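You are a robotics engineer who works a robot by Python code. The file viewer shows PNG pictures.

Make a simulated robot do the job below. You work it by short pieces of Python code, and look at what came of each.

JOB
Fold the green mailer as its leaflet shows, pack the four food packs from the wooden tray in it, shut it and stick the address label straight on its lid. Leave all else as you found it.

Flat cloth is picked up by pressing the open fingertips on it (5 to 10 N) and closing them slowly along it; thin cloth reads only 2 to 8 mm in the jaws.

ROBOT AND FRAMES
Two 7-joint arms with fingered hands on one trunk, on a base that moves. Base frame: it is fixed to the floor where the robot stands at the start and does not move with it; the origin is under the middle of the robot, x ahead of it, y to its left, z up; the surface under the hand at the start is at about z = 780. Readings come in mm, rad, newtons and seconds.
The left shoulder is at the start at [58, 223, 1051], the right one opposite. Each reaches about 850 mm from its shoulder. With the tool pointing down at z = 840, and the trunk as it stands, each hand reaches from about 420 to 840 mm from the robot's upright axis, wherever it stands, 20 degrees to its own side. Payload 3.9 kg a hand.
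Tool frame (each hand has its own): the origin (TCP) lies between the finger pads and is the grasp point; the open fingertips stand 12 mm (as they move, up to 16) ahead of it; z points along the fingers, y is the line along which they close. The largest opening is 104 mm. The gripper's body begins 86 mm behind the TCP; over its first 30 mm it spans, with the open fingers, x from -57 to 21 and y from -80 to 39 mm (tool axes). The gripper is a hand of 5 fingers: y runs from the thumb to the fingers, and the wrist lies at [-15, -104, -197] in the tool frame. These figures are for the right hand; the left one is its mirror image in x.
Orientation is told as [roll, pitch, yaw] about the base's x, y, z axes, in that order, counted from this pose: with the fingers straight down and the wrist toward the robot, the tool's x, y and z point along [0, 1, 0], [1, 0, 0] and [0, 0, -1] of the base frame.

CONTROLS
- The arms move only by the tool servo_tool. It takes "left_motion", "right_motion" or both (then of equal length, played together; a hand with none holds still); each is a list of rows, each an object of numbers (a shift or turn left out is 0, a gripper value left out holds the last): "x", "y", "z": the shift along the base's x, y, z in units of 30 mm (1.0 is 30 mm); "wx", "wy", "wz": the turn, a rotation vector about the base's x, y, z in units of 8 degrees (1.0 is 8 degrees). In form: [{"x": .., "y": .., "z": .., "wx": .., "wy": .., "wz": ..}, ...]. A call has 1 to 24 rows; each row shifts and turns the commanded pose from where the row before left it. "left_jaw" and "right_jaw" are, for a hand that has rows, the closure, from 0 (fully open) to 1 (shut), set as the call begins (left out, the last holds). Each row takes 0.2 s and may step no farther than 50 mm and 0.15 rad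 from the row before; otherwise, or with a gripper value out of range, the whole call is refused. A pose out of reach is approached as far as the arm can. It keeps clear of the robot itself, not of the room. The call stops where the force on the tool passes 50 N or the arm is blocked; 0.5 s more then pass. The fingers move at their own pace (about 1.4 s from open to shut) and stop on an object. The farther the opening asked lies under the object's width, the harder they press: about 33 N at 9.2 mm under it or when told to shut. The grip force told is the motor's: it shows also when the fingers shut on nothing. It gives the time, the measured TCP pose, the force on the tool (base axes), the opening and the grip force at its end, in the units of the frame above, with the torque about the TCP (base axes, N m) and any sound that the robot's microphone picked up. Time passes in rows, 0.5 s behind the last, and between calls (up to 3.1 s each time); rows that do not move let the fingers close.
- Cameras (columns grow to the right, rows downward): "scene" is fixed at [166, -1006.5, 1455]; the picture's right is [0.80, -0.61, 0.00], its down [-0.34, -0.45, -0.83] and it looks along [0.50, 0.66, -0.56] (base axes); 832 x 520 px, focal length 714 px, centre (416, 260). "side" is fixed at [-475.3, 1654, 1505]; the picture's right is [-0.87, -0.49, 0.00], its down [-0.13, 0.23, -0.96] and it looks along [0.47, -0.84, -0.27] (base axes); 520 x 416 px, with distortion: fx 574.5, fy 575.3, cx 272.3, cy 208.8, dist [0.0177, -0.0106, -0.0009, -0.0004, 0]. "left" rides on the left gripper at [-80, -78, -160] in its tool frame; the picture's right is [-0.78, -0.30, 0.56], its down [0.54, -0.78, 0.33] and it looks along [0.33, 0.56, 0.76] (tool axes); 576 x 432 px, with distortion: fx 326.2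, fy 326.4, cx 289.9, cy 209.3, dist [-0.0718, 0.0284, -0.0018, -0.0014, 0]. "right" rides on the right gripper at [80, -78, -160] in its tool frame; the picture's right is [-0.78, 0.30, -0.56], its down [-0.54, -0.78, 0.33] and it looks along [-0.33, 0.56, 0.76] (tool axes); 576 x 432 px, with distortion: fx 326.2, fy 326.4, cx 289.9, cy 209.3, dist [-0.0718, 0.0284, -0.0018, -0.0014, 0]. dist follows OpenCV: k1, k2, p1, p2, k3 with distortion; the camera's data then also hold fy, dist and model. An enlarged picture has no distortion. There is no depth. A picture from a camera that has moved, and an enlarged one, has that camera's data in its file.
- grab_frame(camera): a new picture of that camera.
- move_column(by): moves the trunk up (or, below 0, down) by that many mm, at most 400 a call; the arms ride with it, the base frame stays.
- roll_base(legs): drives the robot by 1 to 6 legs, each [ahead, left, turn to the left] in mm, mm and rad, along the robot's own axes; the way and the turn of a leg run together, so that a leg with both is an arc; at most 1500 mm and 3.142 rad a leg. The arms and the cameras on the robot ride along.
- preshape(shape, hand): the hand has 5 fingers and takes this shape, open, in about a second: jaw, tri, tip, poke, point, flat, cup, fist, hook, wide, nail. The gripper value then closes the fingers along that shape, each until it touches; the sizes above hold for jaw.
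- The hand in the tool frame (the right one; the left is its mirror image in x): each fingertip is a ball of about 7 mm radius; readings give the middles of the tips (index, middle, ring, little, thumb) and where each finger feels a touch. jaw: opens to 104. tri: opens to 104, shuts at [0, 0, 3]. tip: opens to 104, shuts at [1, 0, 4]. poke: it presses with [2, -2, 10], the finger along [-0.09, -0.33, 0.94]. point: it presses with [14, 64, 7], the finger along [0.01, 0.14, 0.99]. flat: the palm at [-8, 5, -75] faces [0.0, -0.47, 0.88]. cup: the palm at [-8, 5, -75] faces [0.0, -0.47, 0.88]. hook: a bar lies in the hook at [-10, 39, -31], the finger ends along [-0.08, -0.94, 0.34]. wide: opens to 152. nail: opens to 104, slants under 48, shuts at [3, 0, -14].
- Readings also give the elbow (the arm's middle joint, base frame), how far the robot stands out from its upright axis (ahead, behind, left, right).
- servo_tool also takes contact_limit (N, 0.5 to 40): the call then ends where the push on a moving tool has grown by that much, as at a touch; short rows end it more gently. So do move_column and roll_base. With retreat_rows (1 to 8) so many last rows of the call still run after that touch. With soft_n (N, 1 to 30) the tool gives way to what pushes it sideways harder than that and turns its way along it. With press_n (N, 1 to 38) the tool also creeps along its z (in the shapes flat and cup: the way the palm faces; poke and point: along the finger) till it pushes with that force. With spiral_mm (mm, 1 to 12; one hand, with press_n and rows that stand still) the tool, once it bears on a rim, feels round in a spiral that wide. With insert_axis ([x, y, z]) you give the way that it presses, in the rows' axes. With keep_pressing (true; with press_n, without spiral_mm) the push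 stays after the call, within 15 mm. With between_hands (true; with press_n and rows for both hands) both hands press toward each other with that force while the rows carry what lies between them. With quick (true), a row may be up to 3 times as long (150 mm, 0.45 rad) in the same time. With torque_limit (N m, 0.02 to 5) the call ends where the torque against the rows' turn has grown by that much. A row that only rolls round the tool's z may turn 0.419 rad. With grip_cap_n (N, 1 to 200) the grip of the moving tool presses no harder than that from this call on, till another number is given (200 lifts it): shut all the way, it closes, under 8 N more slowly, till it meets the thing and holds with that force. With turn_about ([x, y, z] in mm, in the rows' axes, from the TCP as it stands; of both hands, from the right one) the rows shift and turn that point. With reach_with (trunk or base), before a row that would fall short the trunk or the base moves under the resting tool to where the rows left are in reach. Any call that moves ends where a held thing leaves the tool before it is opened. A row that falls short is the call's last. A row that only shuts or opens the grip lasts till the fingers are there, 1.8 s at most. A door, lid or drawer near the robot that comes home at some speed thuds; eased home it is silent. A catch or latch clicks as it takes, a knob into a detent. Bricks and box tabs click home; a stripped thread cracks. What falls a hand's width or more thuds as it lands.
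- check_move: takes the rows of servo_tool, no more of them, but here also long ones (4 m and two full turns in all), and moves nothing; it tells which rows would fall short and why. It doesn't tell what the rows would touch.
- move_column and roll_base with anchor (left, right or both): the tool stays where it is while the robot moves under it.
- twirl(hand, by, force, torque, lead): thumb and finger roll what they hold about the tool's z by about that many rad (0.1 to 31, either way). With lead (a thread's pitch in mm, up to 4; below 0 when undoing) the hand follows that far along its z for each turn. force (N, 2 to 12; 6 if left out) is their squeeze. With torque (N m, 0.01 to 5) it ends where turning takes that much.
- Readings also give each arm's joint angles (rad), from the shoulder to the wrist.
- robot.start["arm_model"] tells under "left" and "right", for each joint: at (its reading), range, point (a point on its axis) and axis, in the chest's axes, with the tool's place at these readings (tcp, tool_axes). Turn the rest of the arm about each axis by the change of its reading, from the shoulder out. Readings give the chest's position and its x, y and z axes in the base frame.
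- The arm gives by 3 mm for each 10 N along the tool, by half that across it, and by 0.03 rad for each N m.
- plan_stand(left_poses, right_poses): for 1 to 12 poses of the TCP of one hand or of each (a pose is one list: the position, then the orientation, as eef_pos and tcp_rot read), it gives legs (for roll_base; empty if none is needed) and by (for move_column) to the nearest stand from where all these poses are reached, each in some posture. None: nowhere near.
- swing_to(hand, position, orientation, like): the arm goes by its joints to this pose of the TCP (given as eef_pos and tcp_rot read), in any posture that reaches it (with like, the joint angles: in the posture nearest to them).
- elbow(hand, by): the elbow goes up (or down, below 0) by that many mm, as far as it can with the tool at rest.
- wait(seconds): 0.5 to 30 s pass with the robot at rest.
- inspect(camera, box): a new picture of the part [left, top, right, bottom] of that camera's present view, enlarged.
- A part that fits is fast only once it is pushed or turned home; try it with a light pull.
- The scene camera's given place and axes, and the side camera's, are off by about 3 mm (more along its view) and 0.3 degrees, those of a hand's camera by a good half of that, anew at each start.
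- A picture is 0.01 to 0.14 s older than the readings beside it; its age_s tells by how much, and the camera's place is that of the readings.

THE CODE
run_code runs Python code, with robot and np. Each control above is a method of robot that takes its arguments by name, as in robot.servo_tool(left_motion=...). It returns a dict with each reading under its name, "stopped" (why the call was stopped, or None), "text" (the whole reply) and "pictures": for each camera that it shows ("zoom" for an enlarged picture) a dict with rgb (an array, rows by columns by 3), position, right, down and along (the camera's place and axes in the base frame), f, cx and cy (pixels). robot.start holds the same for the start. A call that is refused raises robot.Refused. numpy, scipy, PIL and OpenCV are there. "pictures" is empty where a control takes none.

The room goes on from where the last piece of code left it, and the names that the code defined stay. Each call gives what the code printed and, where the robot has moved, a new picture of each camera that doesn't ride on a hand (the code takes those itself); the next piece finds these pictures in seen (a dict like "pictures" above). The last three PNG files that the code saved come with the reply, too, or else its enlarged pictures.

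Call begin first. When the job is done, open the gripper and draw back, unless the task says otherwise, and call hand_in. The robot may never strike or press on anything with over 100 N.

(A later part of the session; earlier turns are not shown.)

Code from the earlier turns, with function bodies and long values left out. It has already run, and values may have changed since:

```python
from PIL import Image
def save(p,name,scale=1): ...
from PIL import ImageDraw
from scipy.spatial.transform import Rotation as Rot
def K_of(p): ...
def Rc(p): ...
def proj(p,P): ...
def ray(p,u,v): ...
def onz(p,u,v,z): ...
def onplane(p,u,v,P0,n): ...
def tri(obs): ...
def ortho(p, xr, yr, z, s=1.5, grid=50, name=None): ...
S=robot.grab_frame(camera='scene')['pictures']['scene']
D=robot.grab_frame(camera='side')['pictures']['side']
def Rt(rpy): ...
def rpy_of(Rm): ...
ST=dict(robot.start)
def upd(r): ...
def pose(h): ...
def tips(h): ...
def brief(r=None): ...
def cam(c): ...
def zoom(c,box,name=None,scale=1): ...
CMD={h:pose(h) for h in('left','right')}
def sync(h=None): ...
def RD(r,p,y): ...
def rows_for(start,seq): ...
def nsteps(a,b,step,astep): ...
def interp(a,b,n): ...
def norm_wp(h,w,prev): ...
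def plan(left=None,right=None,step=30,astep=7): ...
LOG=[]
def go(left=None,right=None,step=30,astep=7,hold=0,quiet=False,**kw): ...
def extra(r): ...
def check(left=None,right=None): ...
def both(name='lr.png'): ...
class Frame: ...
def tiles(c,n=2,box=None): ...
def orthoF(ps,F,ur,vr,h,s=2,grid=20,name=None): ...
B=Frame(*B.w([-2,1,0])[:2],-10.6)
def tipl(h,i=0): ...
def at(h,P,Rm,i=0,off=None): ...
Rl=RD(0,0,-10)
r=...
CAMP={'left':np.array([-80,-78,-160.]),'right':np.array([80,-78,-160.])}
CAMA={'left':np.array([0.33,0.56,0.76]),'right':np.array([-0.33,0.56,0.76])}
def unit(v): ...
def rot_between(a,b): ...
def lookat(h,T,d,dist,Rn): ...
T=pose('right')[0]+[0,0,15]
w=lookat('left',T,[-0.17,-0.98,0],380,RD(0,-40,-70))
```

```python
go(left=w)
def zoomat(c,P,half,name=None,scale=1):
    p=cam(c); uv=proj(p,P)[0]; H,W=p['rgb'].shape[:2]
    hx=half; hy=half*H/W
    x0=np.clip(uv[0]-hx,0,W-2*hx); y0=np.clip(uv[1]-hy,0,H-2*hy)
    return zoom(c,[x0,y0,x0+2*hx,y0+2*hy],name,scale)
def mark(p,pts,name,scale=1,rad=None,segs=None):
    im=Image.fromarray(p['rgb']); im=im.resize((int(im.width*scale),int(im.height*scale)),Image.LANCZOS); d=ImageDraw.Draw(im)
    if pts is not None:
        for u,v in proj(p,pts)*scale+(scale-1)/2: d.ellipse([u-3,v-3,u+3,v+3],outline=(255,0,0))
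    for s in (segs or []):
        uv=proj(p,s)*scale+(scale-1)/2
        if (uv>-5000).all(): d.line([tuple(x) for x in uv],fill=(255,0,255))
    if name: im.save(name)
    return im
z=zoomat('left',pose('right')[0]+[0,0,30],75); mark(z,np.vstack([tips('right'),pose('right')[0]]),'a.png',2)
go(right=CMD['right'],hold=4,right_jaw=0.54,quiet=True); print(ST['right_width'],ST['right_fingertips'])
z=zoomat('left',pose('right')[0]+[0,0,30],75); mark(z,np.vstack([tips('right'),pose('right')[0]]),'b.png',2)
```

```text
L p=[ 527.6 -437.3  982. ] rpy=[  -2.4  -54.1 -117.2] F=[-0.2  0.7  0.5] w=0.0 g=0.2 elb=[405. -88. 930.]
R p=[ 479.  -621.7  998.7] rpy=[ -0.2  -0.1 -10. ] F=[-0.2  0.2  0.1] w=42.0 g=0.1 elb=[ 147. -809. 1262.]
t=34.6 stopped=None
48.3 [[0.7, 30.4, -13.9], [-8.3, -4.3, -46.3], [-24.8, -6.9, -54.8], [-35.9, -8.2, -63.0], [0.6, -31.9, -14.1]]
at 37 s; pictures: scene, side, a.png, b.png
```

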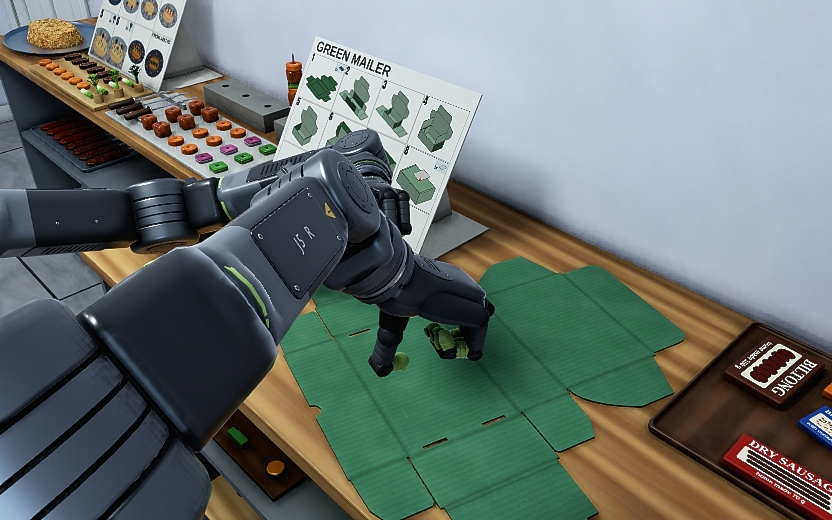

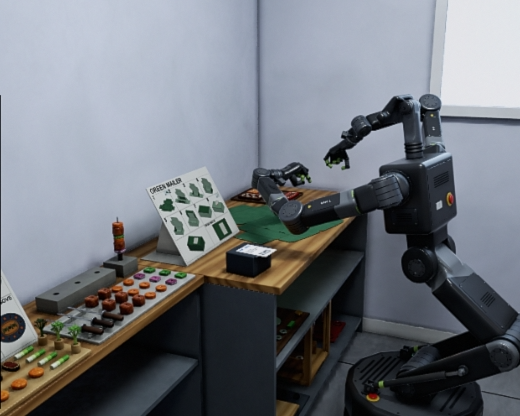

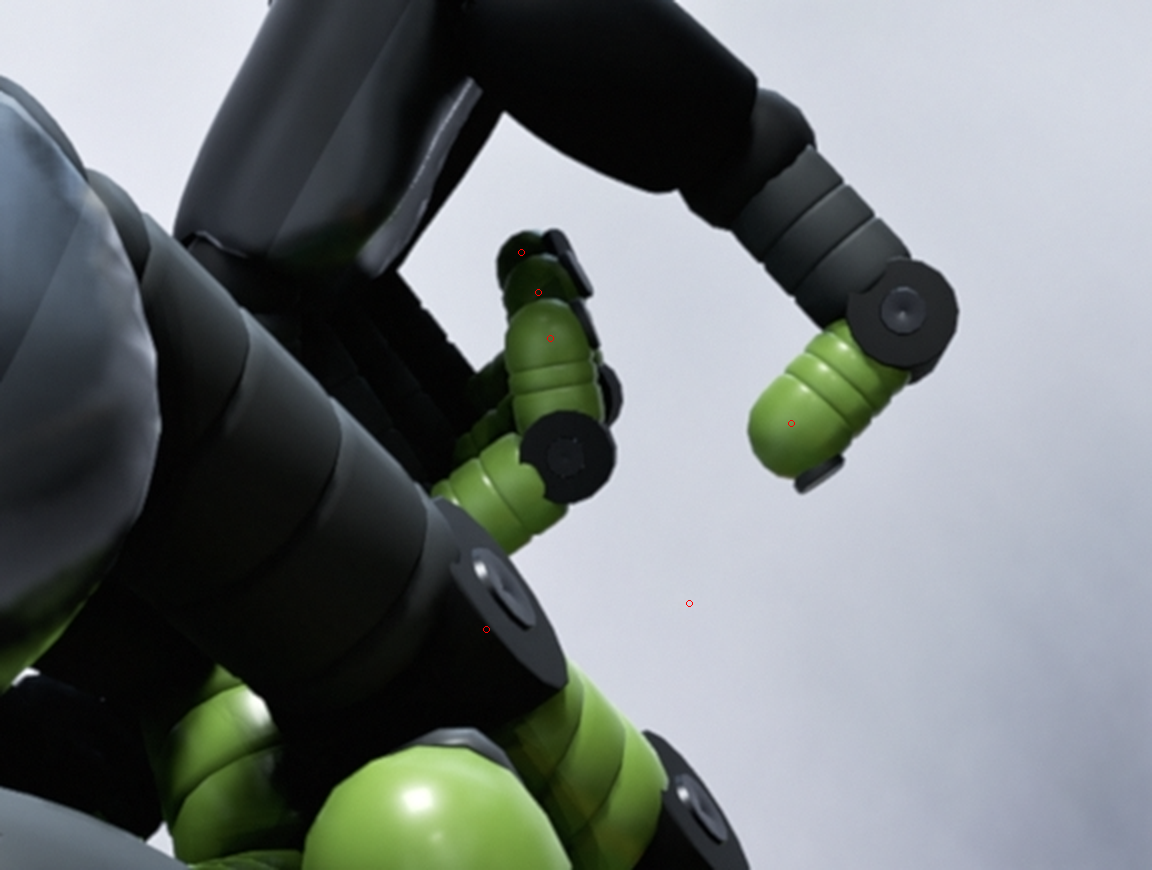

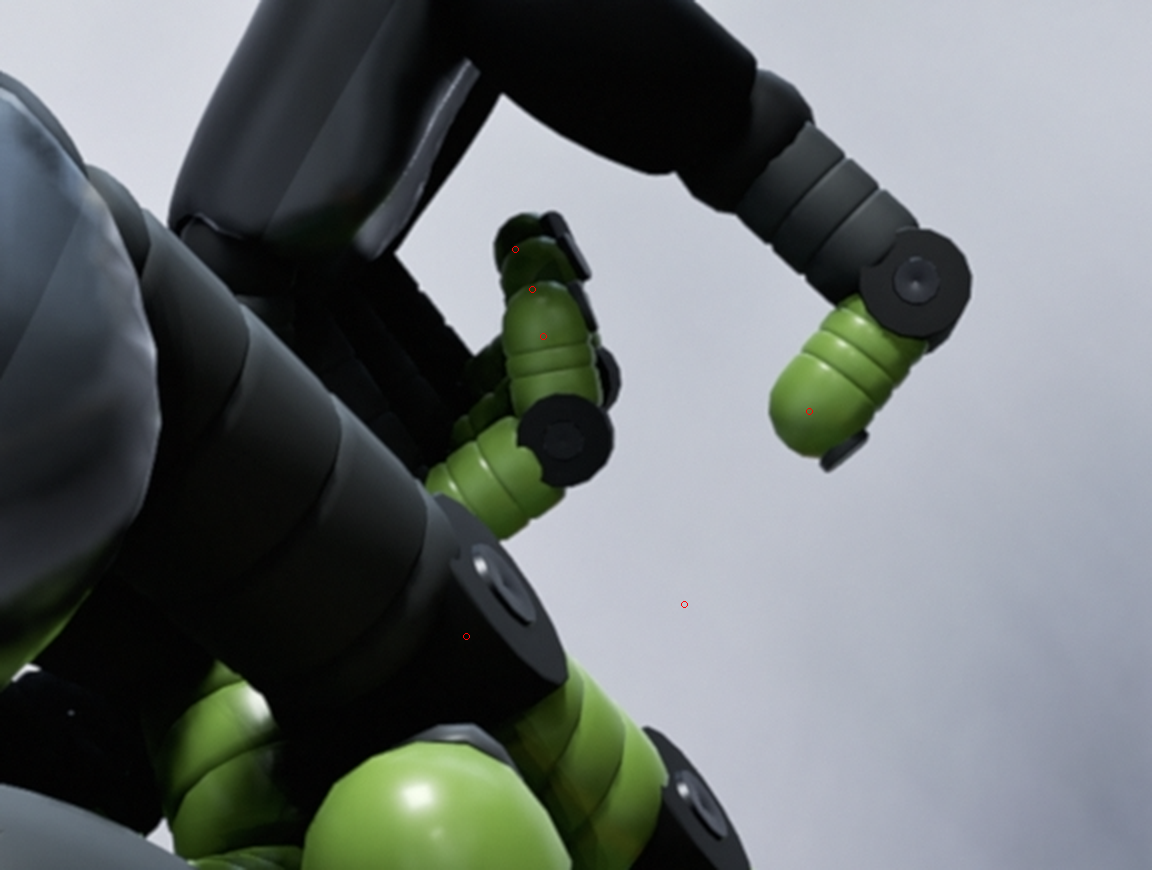

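```python
print(tri([(S,482,93),(D,204,166)]),tri([(S,317,37),(D,146,188)]),tri([(S,413,270),(D,238,231)]),tri([(S,265,182),(D,186,266)]))
ZT=779.5; B.o[2]=ZT
def RB(r,p,y): return B.R@RD(r,p,y)
def bat(h,P,Rm,off): return (B.w(P)-Rm@np.array(off,float),Rm)
def btips(h): return B.l(tips(h))
POKE={'left':np.array([-1.5,0,3.]),'right':np.array([1.5,0,3.])}
THN=np.array([0.6,-31.5,-14.1])
RLh=RB(0,0,-80); RRn=RB(0,-4,0)
wl=bat('left',[20,70,120],RLh,POKE['left']); wr=bat('right',[-175,-50,100],RRn,THN)
print(check(left=[wl,bat('left',[20,70,10],RLh,POKE['left'])],right=[wr,bat('right',[-175,-50,10],RRn,THN)]))
```

```text
(array([ 894.3, -219.1, 1049.3]), [2.4543572729958663, 2.4543572729956686]) (array([ 841.1,  191.5, 1047.9]), [2.7913929522815226, 2.791392952281893]) (array([ 745.6, -238.6,  788.8]), [4.156767629950282, 4.15676762995043]) (array([691.9, 180.5, 789. ]), [1.4081520816147073, 1.4081520816146322])
right hand would fall short: row 1, 2 (row 1: joint 1, 2 at its end (1 is at the shoulder); short by 21.0 mm and 0.0 rad; another posture of the arm reaches the last pose; with reach_with the robot looks for a place from which the rows are in reach)
left fingertips at the last pose, as now bent (base frame): [[636.0, -380.0, 789.0], [648.0, -376.0, 839.0], [664.0, -372.0, 847.0], [677.0, -370.0, 854.0], [633.0, -376.0, 833.0]]
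right fingertips at the last pose, as now bent (base frame): [[486.0, -472.0, 794.0], [448.0, -475.0, 824.0], [441.0, -490.0, 832.0], [438.0, -500.0, 839.0], [424.0, -460.0, 789.0]]
at 37 s; pictures: scene, side
```

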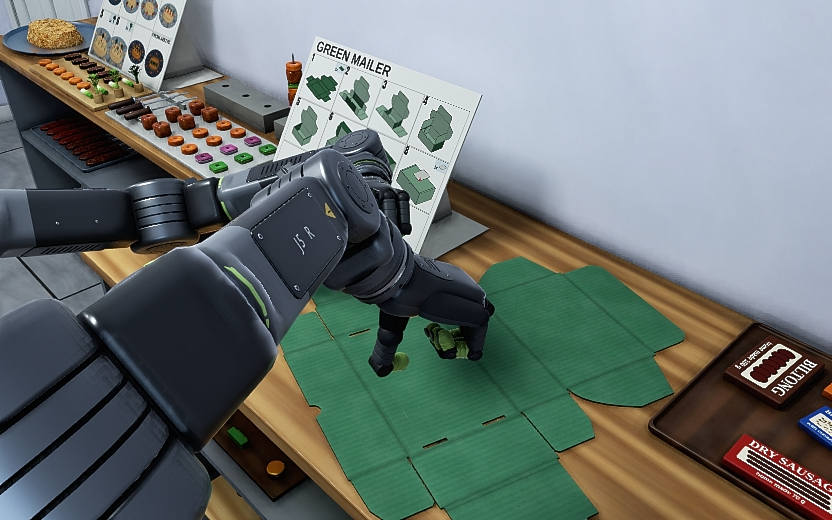

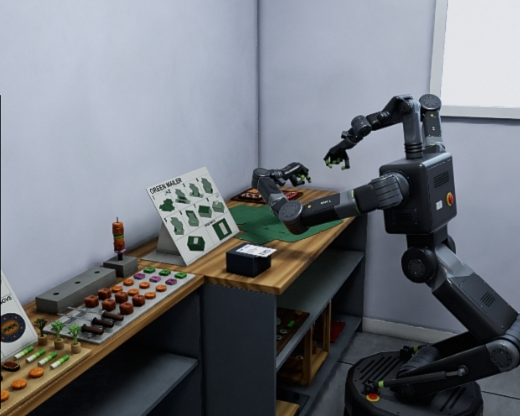

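```python
from scipy.optimize import least_squares
AM=robot.start['arm_model']
def chest(st=None):
    st=st or ST; return np.array(st['chest position'],float),np.array(st['chest axes'],float).T
def rodr(a,t):
    Kx=np.array([[0,-a[2],a[1]],[a[2],0,-a[0]],[-a[1],a[0],0]]); return np.eye(3)+np.sin(t)*Kx+(1-np.cos(t))*Kx@Kx
AX={h:[unit(a) for a in AM[h]['axis']] for h in AM}; PT={h:np.array(AM[h]['point']) for h in AM}
def fk(h,q,ch=None):
    m=AM[h]; Rm=np.eye(3); t=np.zeros(3); pts=[]
    for i in range(7):
        pts.append(Rm@PT[h][i]+t)
        Q=rodr(AX[h][i],q[i]-m['at'][i]); t=t+Rm@(PT[h][i]-Q@PT[h][i]); Rm=Rm@Q
    c,C=ch or chest()
    return c+C@(Rm@np.array(m['tcp'])+t), C@Rm@np.array(m['tool_axes']).T, c+np.array(pts)@C.T
def jq(h): return np.array(ST[h+'_joint angles'])
for h in AM:
    p,Rm,pts=fk(h,jq(h)); print(p,pose(h)[0],np.degrees(Rot.from_matrix(Rm@pose(h)[1].T).magnitude()),pts[3],ST[h+'_elbow']); print((pts-p)@Rm)
def ik(h,w,q0,ch=None,reg=0.5,margin=0.03):
    rg=np.array(AM[h]['range']); lo=rg[:,0]+margin; hi=rg[:,1]-margin; q0=np.clip(q0,lo+1e-4,hi-1e-4)
    def f(q):
        p,Rm,_=fk(h,q,ch); return np.r_[p-w[0],300*Rot.from_matrix(Rm@w[1].T).as_rotvec(),reg*(q-q0)]
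    s=least_squares(f,q0,bounds=(lo,hi),max_nfev=60); return s.x,np.linalg.norm(s.fun[:6])
def iks(h,w,n=15,ch=None,seed=0):
    rng=np.random.default_rng(seed); rg=np.array(AM[h]['range']); out=[]
    for k in range(n):
        q,e=ik(h,w,jq(h) if k==0 else rng.uniform(rg[:,0],rg[:,1]),ch)
        if e<1: out.append((np.min(np.minimum(q-rg[:,0],rg[:,1]-q)),q,fk(h,q,ch)[2][3]))
    out.sort(key=lambda a:-a[0]); return out
np.set_printoptions(precision=2)
for o in iks('right',bat('right',[-175,-50,10],RRn,THN)): print(o)
c,C=chest()
print('higher')
for o in iks('right',bat('right',[-175,-50,10],RRn,THN),ch=(c+[0,0,120],C)): print(o)
np.set_printoptions(precision=1)
```

```text
[ 526.4 -435.8  983.7] [ 526.9 -437.9  982.3] 0.15512149687690208 [407.  -84.6 932.7] [405.3, -87.9, 930.2]
[[-489.8   47.6  -27.1]
 [-516.     9.3  -78.9]
 [-447.4  -55.7 -105.9]
 [-273.3 -192.9 -168.1]
 [-176.7 -177.  -181.1]
 [  15.1 -104.4 -197.2]
 [  15.   -71.4 -153.3]]
[ 478.8 -617.1 1000.8] [ 480.5 -619.5  998.7] 0.17088249534690375 [ 150.2 -806.5 1264.1] [149.6, -808.3, 1261.6]
[[  32.8 -431.7  -50. ]
 [ -36.6 -427.9  -49.6]
 [-102.4 -391.7 -112.9]
 [-245.6 -290.3 -261.9]
 [-176.3 -220.8 -249.3]
 [ -15.  -104.5 -197.3]
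 [ -15.   -71.4 -153.3]]
(np.float64(0.30935916843807076), array([ 1.78,  0.49, -1.92,  2.2 ,  0.71, -1.5 ,  1.93]), array([ 330.75, -749.72, 1056.46]))
(np.float64(0.30907856380962073), array([ 1.63,  0.53, -1.76,  2.2 , -2.5 ,  1.59, -1.33]), array([ 322.28, -759.31, 1013.86]))
(np.float64(0.30907157005270713), array([ 1.75,  0.5 , -1.88,  2.2 , -2.45,  1.52, -1.24]), array([ 328.9 , -752.77, 1045.99]))
(np.float64(0.23754785929866573), array([ 2.18,  0.26, -2.33,  2.2 ,  0.82, -1.17,  2.27]), array([ 336.93, -682.62, 1172.99]))
(np.float64(0.1965276407275658), array([ 1.28,  0.53, -1.4 ,  2.2 , -2.67,  1.77, -1.61]), array([ 294.74, -756.87,  922.24]))
(np.float64(0.14288972765567354), array([ 1.02,  0.46, -1.14,  2.2 ,  0.31, -1.86,  1.3 ]), array([ 267.1 , -734.19,  858.69]))
(np.float64(0.030000000000034166), array([ 0.3 , -0.37, -0.37,  2.2 , -0.55, -1.71,  0.1 ]), array([ 124.06, -460.91,  752.52]))
higher
(np.float64(0.4358231608487382), array([ 0.63,  0.41, -1.04,  2.02, -0.04, -1.57,  1.14]), array([ 181.69, -711.06,  900.08]))
(np.float64(0.3382663429885233), array([ 1.67,  0.35, -2.23,  2.02,  0.47, -1.33,  2.17]), array([ 349.31, -710.97, 1136.93]))
(np.float64(0.05356889444963109), array([ 1.36,  0.49, -1.86,  2.02, -2.81,  1.46, -1.3 ]), array([ 306.15, -748.86, 1054.08]))
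(np.float64(0.03000000000012948), array([ 0.06, -0.37, -0.26,  2.02, -0.51, -1.26,  0.13]), array([  52.25, -454.04,  866.41]))
(np.float64(0.030000000000007354), array([ 0.27,  0.08, -0.6 ,  2.02,  2.83,  1.48, -2.51]), array([  98.06, -600.53,  846.19]))
(np.float64(0.03000000000000025), array([ 1.31,  0.51, -1.8 ,  2.02, -2.83,  1.48, -1.35]), array([ 298.33, -751.37, 1041.56]))
at 37 s; pictures: none, as the robot has not moved
```

```python
go(left=(B.w([0,150,200]),RLh),quiet=True)
r=upd(robot.move_column(by=90)); sync(); brief(); print(r['chest position'],r['chest axes'],r['trunk travel left (down, up)'])
def swing(h,w,like=None):
    kw={} if like is None else dict(like=[float(x) for x in like])
    r=upd(robot.swing_to(hand=h,position=[float(x) for x in w[0]],orientation=[float(x) for x in rpy_of(w[1])],**kw)); LOG.append(r['text'])
    e=np.linalg.norm(pose(h)[0]-w[0])
    if r['stopped'] or e>5: sync(h)
    else: CMD[h]=(np.array(w[0],float),w[1])
    brief(); print(extra(r), jq(h).round(2).tolist()); return r
wr=bat('right',[-150,-120,200],RRn,THN)
q,e=ik('right',wr,np.array([1.5,0.5,-1.85,2.1,0.6,-1.5,1.9])); print(q.round(2).tolist(),e,fk('right',q)[2][3])
swing('right',wr,q)
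```

```text
L p=[ 633.6 -296.2 1067.2] rpy=[ -0.5   0.1 -90.7] F=[ 0.   0.3 -0.5] w=0.0 g=0.1 elb=[ 396.  -93. 1124.]
R p=[ 481.1 -620.2 1088.1] rpy=[-0.2  0.2 -9.9] F=[ 0.5 -0.5 -0.2] w=48.3 g=0.1 elb=[ 135. -775. 1385.]
t=41.4 stopped=None
[10.3, -351.3, 1148.6] [[0.9909, -0.1197, -0.0624], [0.1199, 0.9928, 0.0004], [0.0619, -0.0079, 0.9981]] [-264.0, 127.0]
[1.76, 0.77, -1.68, 2.17, 0.92, -1.44, 1.53] 0.0009973675043271092 [ 242.8 -816.5 1177.3]
L p=[ 631.6 -297.5 1070.6] rpy=[ -0.1   0.1 -90.6] F=[-0.7  0.5 -0.2] w=0.0 g=0.1 elb=[ 399.  -94. 1124.]
R p=[ 469.2 -539.3  968.9] rpy=[  0.2  -4.1 -10.5] F=[0.4 0.  0.5] w=48.3 g=0.1 elb=[ 241. -816. 1164.]
t=46.0 stopped=None
 [1.71, 0.77, -1.61, 2.17, 0.91, -1.48, 1.51]
at 46 s; pictures: scene, side
```

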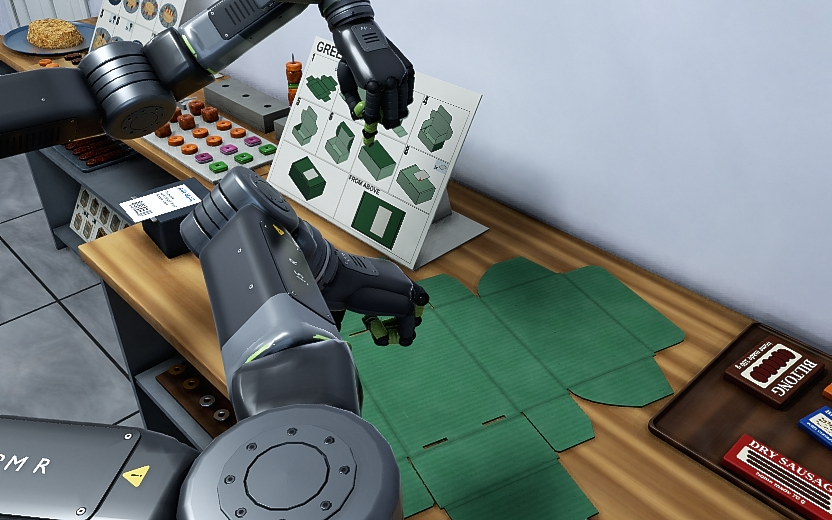

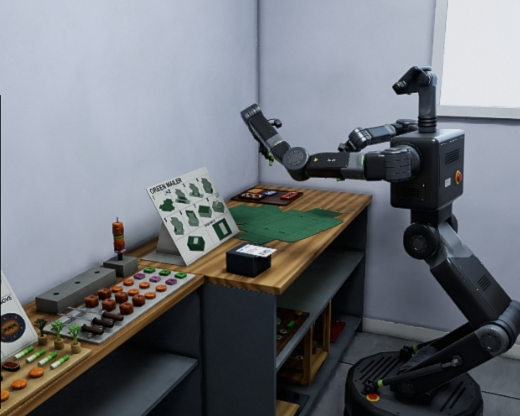

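```python
zoom('scene',[275,140,345,210],'leafc.png',1)
print(check(left=[bat('left',[20,70,60],RLh,POKE['left']),bat('left',[20,70,10],RLh,POKE['left'])],right=[bat('right',[-175,-50,60],RRn,THN),bat('right',[-175,-50,10],RRn,THN)]))
go(left=bat('left',[20,70,30],RLh,POKE['left']),right=bat('right',[-175,-50,30],RRn,THN),hold=2)
print(btips('left')[0],btips('right')[[0,4]])
r=go(left=bat('left',[20,70,3],RLh,POKE['left']),step=3,contact_limit=3); print(btips('left')[0],tipl('left'))
r=go(right=bat('right',[-175,-50,3],RRn,THN),step=3,contact_limit=2); print(btips('right')[[0,4]],tipl('right',4))
z=zoomat('right',B.w([-160,-50,5]),70,'a.png',2)
```

```text
every row is in reach
left fingertips at the last pose, as now bent (base frame): [[636.0, -379.0, 791.0], [648.0, -375.0, 842.0], [664.0, -372.0, 850.0], [676.0, -370.0, 857.0], [633.0, -375.0, 835.0]]
right fingertips at the last pose, as now bent (base frame): [[486.0, -472.0, 794.0], [448.0, -475.0, 824.0], [442.0, -490.0, 832.0], [438.0, -500.0, 839.0], [425.0, -460.0, 789.0]]
L p=[ 639.1 -377.6  814.4] rpy=[  0.5   0.1 -90.6] F=[-0.4  0.8  0.8] w=0.0 g=0.1 elb=[ 368. -155. 1014.]
R p=[ 456.  -466.6  797.4] rpy=[  0.3  -4.1 -10.6] F=[-0.1  0.6  0.5] w=48.3 g=0.0 elb=[ 286. -748. 1066.]
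t=49.2 stopped=None
left_mean force: [0.29, 0.09, -0.32]
right_mean force: [0.21, -0.01, -0.33]
[16.8 69.3 31.8] [[-114.1  -49.6   34. ]
 [-176.3  -49.7   29.7]]
stopped in row 9 (left hand): the force on the tool changed by as much as was asked; the commanded pose now lies on the row's line, as far along as the tool got
L p=[ 639.5 -376.7  792.6] rpy=[  0.5   0.1 -90.6] F=[-0.5 -0.2  1.2] w=0.0 g=0.0 elb=[ 373. -157. 1014.]
R p=[ 456.  -466.5  797.2] rpy=[  0.3  -4.  -10.6] F=[1.2 0.  0.5] w=48.3 g=0.2 elb=[ 286. -748. 1066.]
t=51.6 stopped=stopped in row 9 (left hand): the force on the tool changed by as much as was asked; the commanded pose now lies on the row's line, as far along as the tool got
[16.9 71.6 11.7] [-3.5 -0.3  1.4]
right_touch: [-, -, -, -, [-2.3, -26.9, -6.5]]
stopped in row 9 (right hand): the force on the tool changed by as much as was asked; the commanded pose now lies on the row's line, as far along as the tool got
L p=[ 639.6 -378.2  795.7] rpy=[  0.5   0.1 -90.6] F=[-0.9  0.7  0.2] w=0.0 g=0.1 elb=[ 373. -162. 1013.]
R p=[ 455.8 -466.3  775.4] rpy=[  0.3  -4.  -10.6] F=[0.3 0.5 0.3] w=48.0 g=0.1 elb=[ 288. -746. 1055.]
t=54.0 stopped=stopped in row 9 (right hand): the force on the tool changed by as much as was asked; the commanded pose now lies on the row's line, as far along as the tool got
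[[-114.3  -49.3   11.9]
 [-176.5  -49.4    7.7]] [  0.6 -31.9 -14.1]
at 54 s; pictures: scene, side, leafc.png, a.png
```

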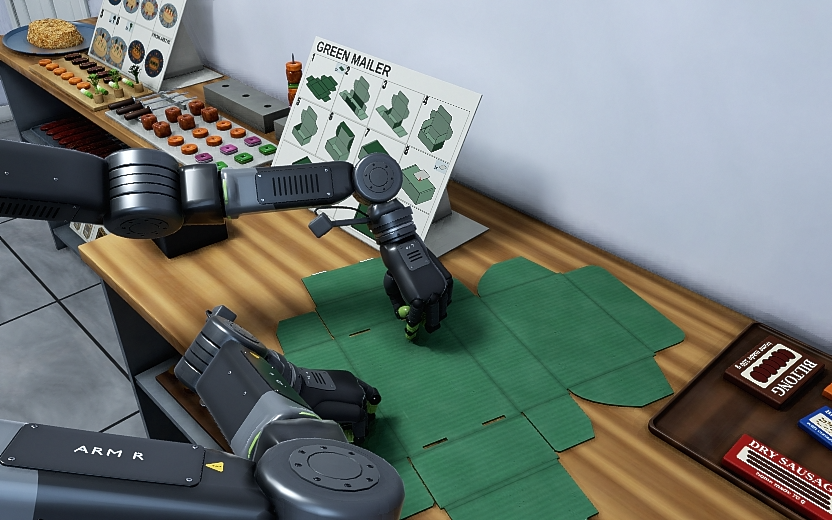

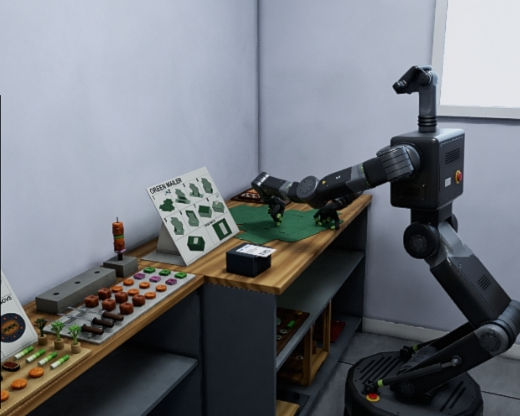

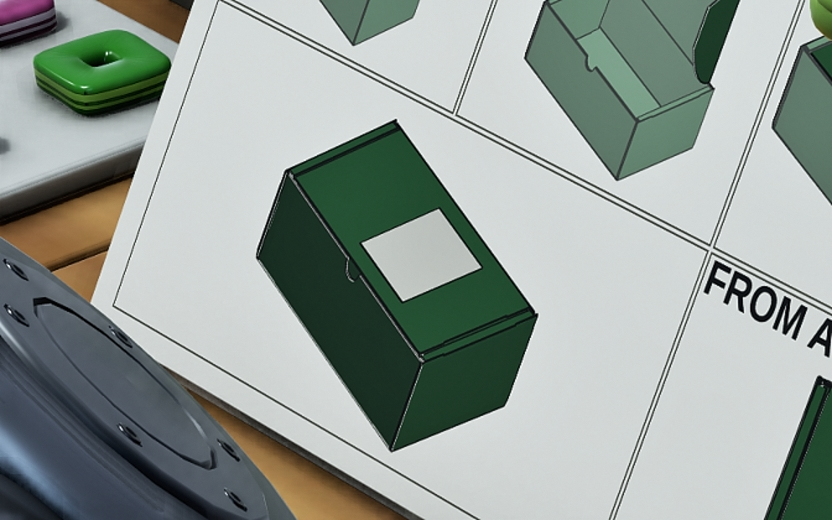

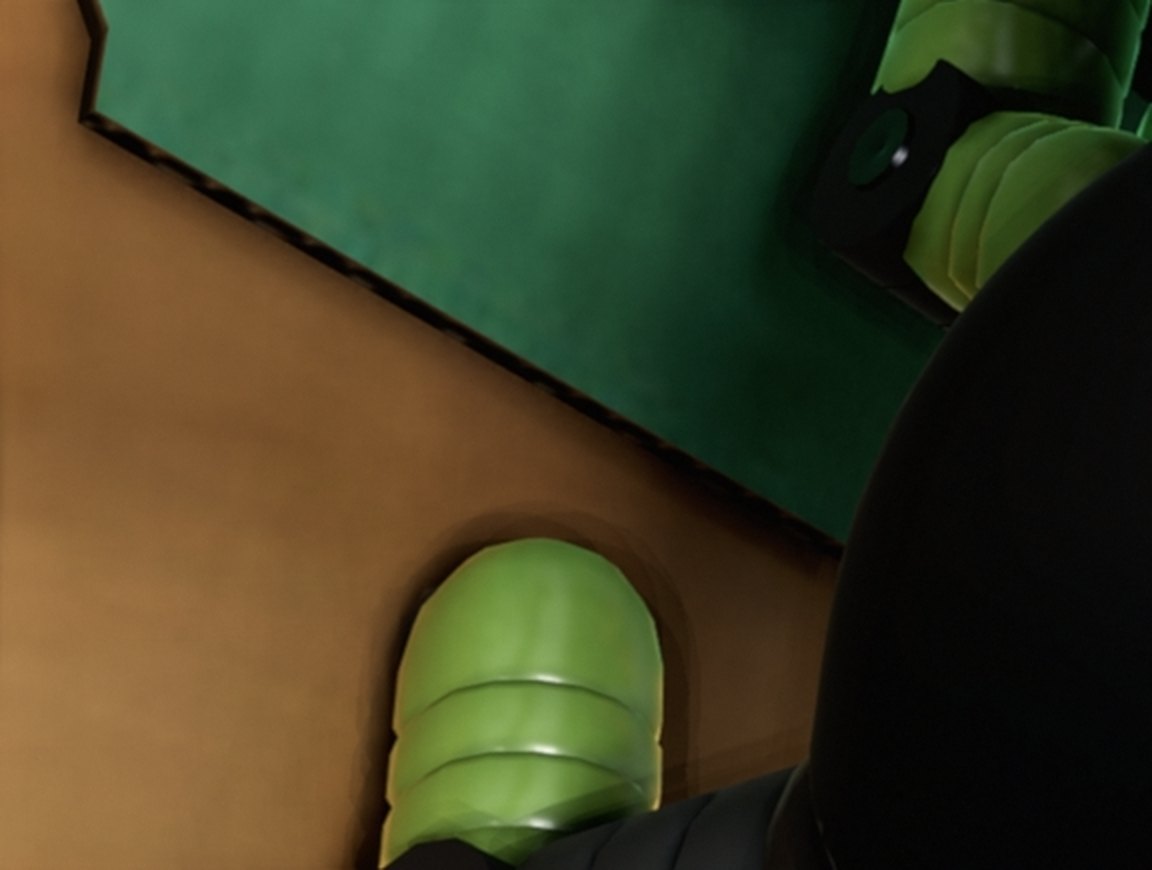

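```python
def hold_down(h,n=6,rows=5,axis=None):
    kw={} if axis is None else dict(insert_axis=axis)
    r=upd(robot.servo_tool(**{h+'_motion':[{}]*rows},press_n=n,keep_pressing=True,**kw)); LOG.append(r['text']); sync(h)
    print('hold',h,btips(h)[0],r.get(h+'_mean force'),extra(r).replace('\n',' | ')); return r
def FB(h):
    f=ST.get(h+'_mean force') if h+'_mean force' in ST.get('text','') else ST[h+'_wrist_force']
    return np.array(f)@B.R
def touch(h):
    for l in ST['text'].split('\n'):
        if l.startswith(h+'_touch'): return l.split(': ')[1]
    return ''
def rel(h,d,**kw):
    kw.setdefault('quiet',True)
    return go(**{h:(CMD[h][0]+B.R@np.array(d,float),CMD[h][1])},**kw)
def st(h,i=0): print(h[0],'tip',btips(h)[i],'loc',tipl(h,i),'F',FB(h),touch(h), ' | '.join(l for l in extra(ST).split('\n') if not l.startswith(('left_','right_'))))
hold_down('left',6)
rel('right',[0,0,-1],hold=2); st('right',4)
for k in range(6):
    rel('right',[3,0,0],hold=2); st('right',4)
    if FB('right')[0]<-3: break
st('left')
z=zoomat('right',B.w([-160,-50,5]),70,'a.png',2)
```

```text
hold left [19.1 71.5 11.9] [-0.85, -0.83, 5.01] left_mean force: [-0.85, -0.83, 5.01] | left_still pressing with: 6 | left_touch: [[-4.6, 3.3, 10.9], -, -, -, -] | right_mean force: [-0.09, -0.16, 0.33] | right_touch: [-, -, -, -, [-2.6, -26.6, -7.0]]
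r tip [-177.1  -49.     7.5] loc [  0.6 -31.9 -14.1] F [-0.2 -0.3  1.9] [-, -, -, -, [-3.3, -26.0, -6.1]] 
r tip [-174.5  -49.5    7.6] loc [  0.6 -31.9 -14.1] F [-1.5 -0.4  3.4] [-, -, -, -, [-1.9, -27.1, -6.0]] 
r tip [-170.6  -47.4    8.8] loc [  2.4 -32.3 -14.2] F [-0.9 -0.4  3.5] [-, -, -, -, [-1.7, -26.6, -6.4]] 
r tip [-168.3  -49.     9.7] loc [  1.3 -31.8 -14.4] F [-0.6  0.4  2.4] [-, -, -, -, [-2.9, -26.5, -5.4]] 
r tip [-165.8  -47.8    8.7] loc [  1.3 -31.8 -14.4] F [-0.8 -0.2  3.1] [-, -, -, -, [-2.9, -27.1, -5.2]] 
r tip [-161.   -51.2    8.5] loc [  0.4 -30.5 -14. ] F [-0.9 -0.2  2.5] [-, -, -, -, [-3.0, -27.5, -5.4]] 
r tip [-159.9  -49.3    8.7] loc [  0.2 -32.3 -14.1] F [-3.4 -1.2  3.9] [-, -, -, -, [-0.9, -27.6, -7.4]] 
l tip [18.6 70.5 13.2] loc [-1.8  1.1  2.6] F [-0.9  1.3  7.2] [[-5.8, 5.7, 11.1], -, -, -, -]
at 61 s; pictures: scene, side, a.png
```

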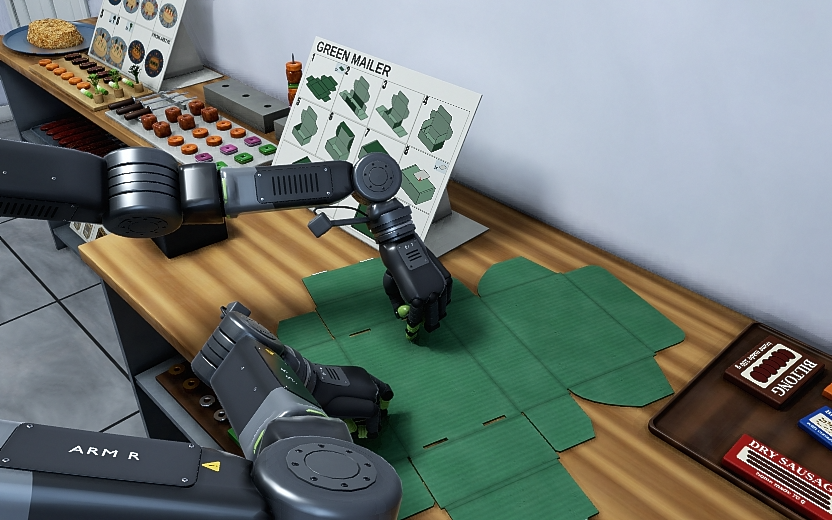

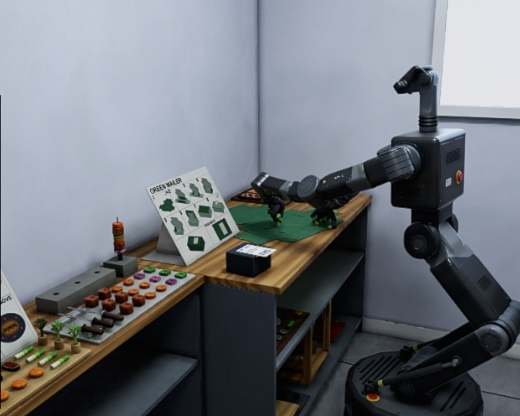

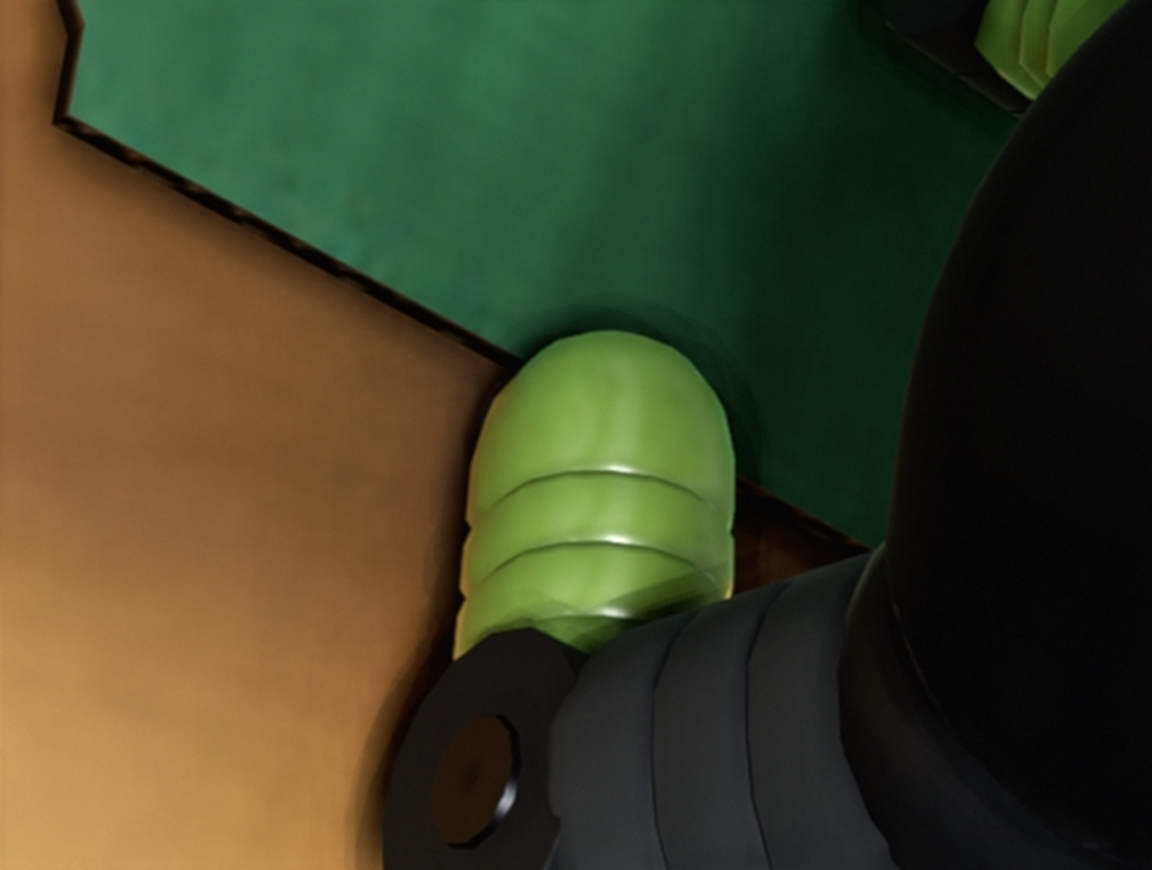

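```python
p0=CMD['right'][0].copy()
for th in (3,6,10,15):
    t=np.radians(th)
    go(right=(p0+B.R@np.array([78*(1-np.cos(t)),0,78*np.sin(t)]),RRn),step=2,hold=2,quiet=True); st('right',4)
z=zoomat('right',B.w([-150,-30,15]),120,'a.png',2)
zoom('side',[230,180,350,270],'b.png',2)
```

```text
r tip [-158.7  -50.2   11.3] loc [  0.2 -32.3 -14.1] F [-2.  -0.6 -0.6] [-, -, -, -, [-2.0, -27.4, -5.9]] 
r tip [-157.   -50.6   16.6] loc [  0.  -30.5 -15.2] F [0.2 0.1 0.1]  
r tip [-155.6  -50.5   21.8] loc [  0.  -30.5 -15.2] F [-0.4 -0.2 -0.2]  
r tip [-153.8  -50.3   30. ] loc [  0.  -30.5 -15.2] F [-0.2  0.   0.5]
at 67 s; pictures: scene, side, a.png, b.png
```

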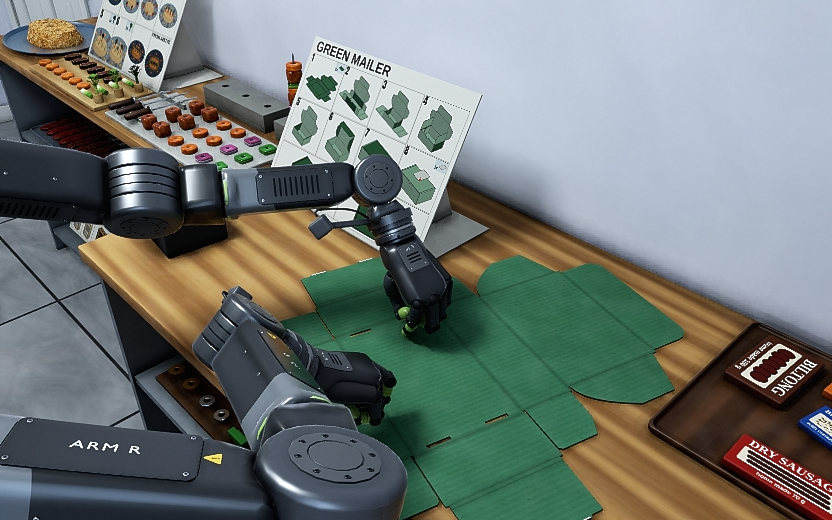

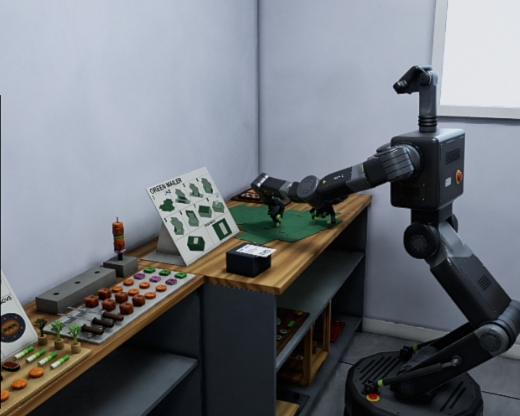

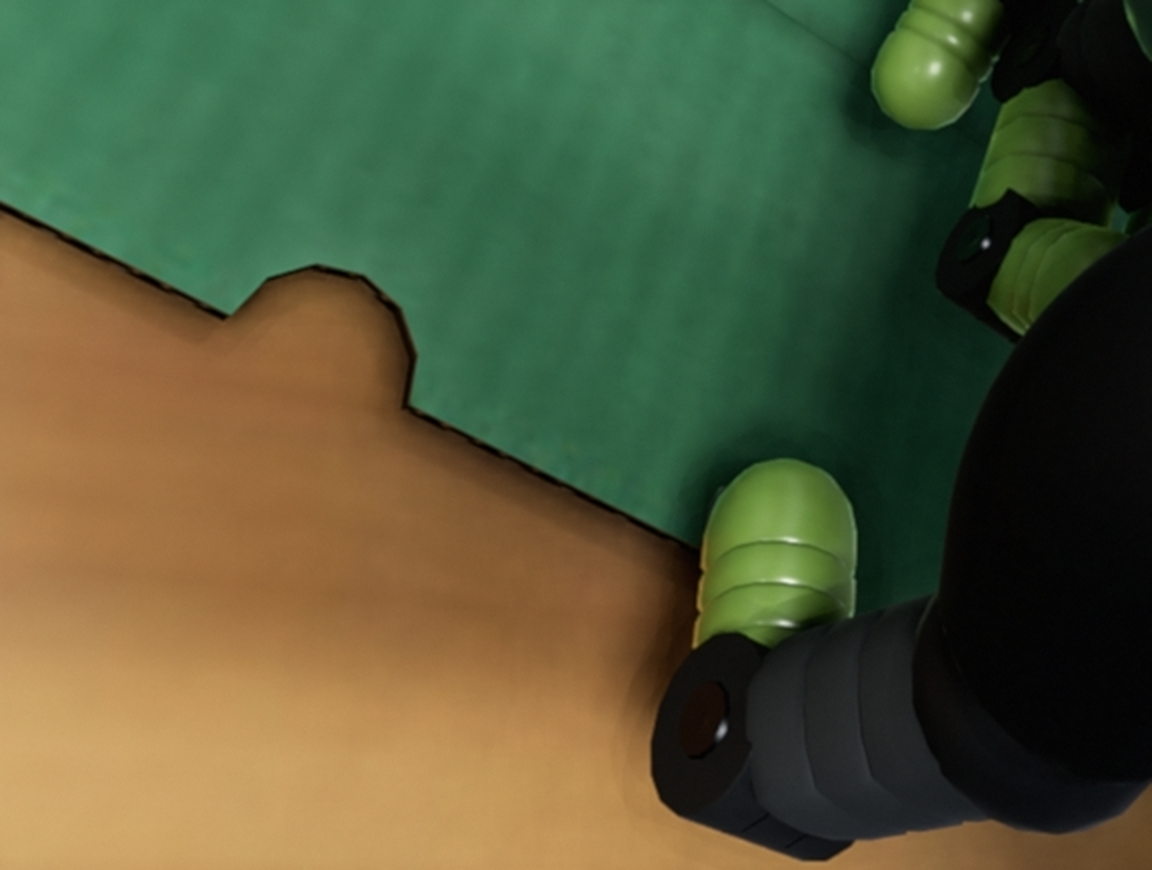

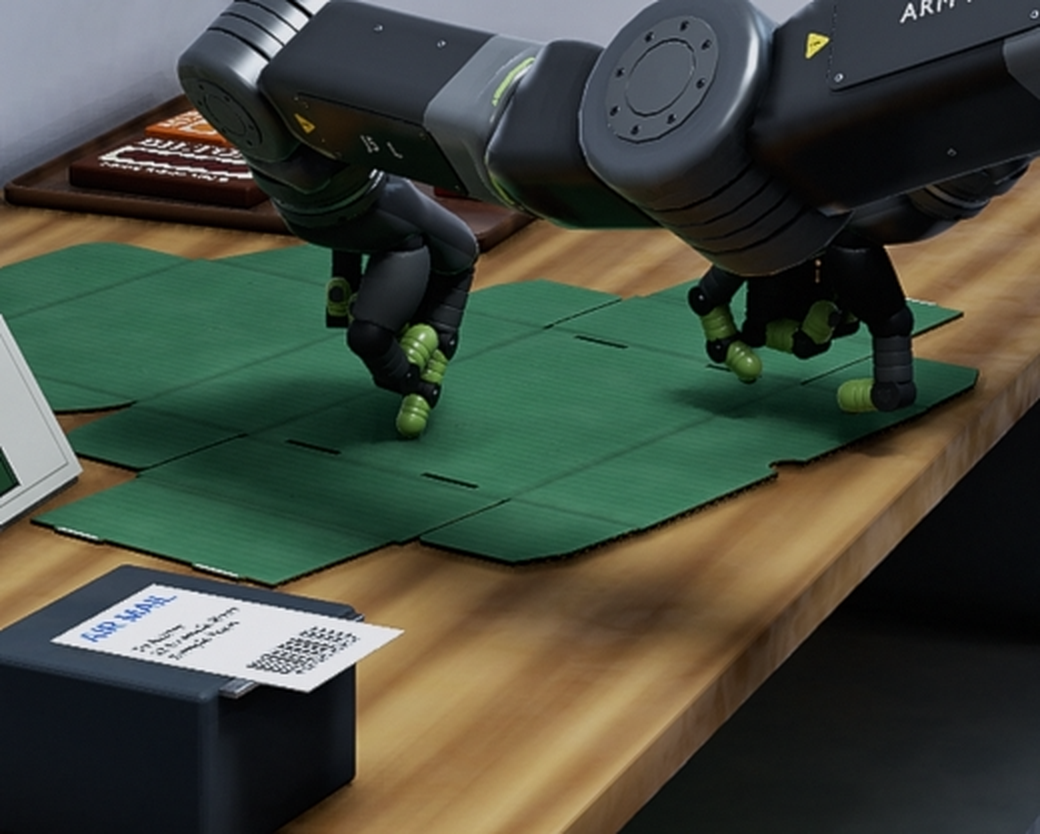

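```python
go(right=bat('right',[-185,-50,40],RRn,THN),quiet=True)
zoom('side',[255,220,315,255],'a.png',2)
z=zoomat('right',B.w([-150,110,0]),70,'b.png',2)
st('left')
```

```text
l tip [15.6 79.3 12.7] loc [-4.6 -7.8 -1. ] F [0.6 0.  7.5] [[-7.2, -7.8, 6.8], -, -, -, -]
at 68 s; pictures: scene, side, a.png, b.png
```

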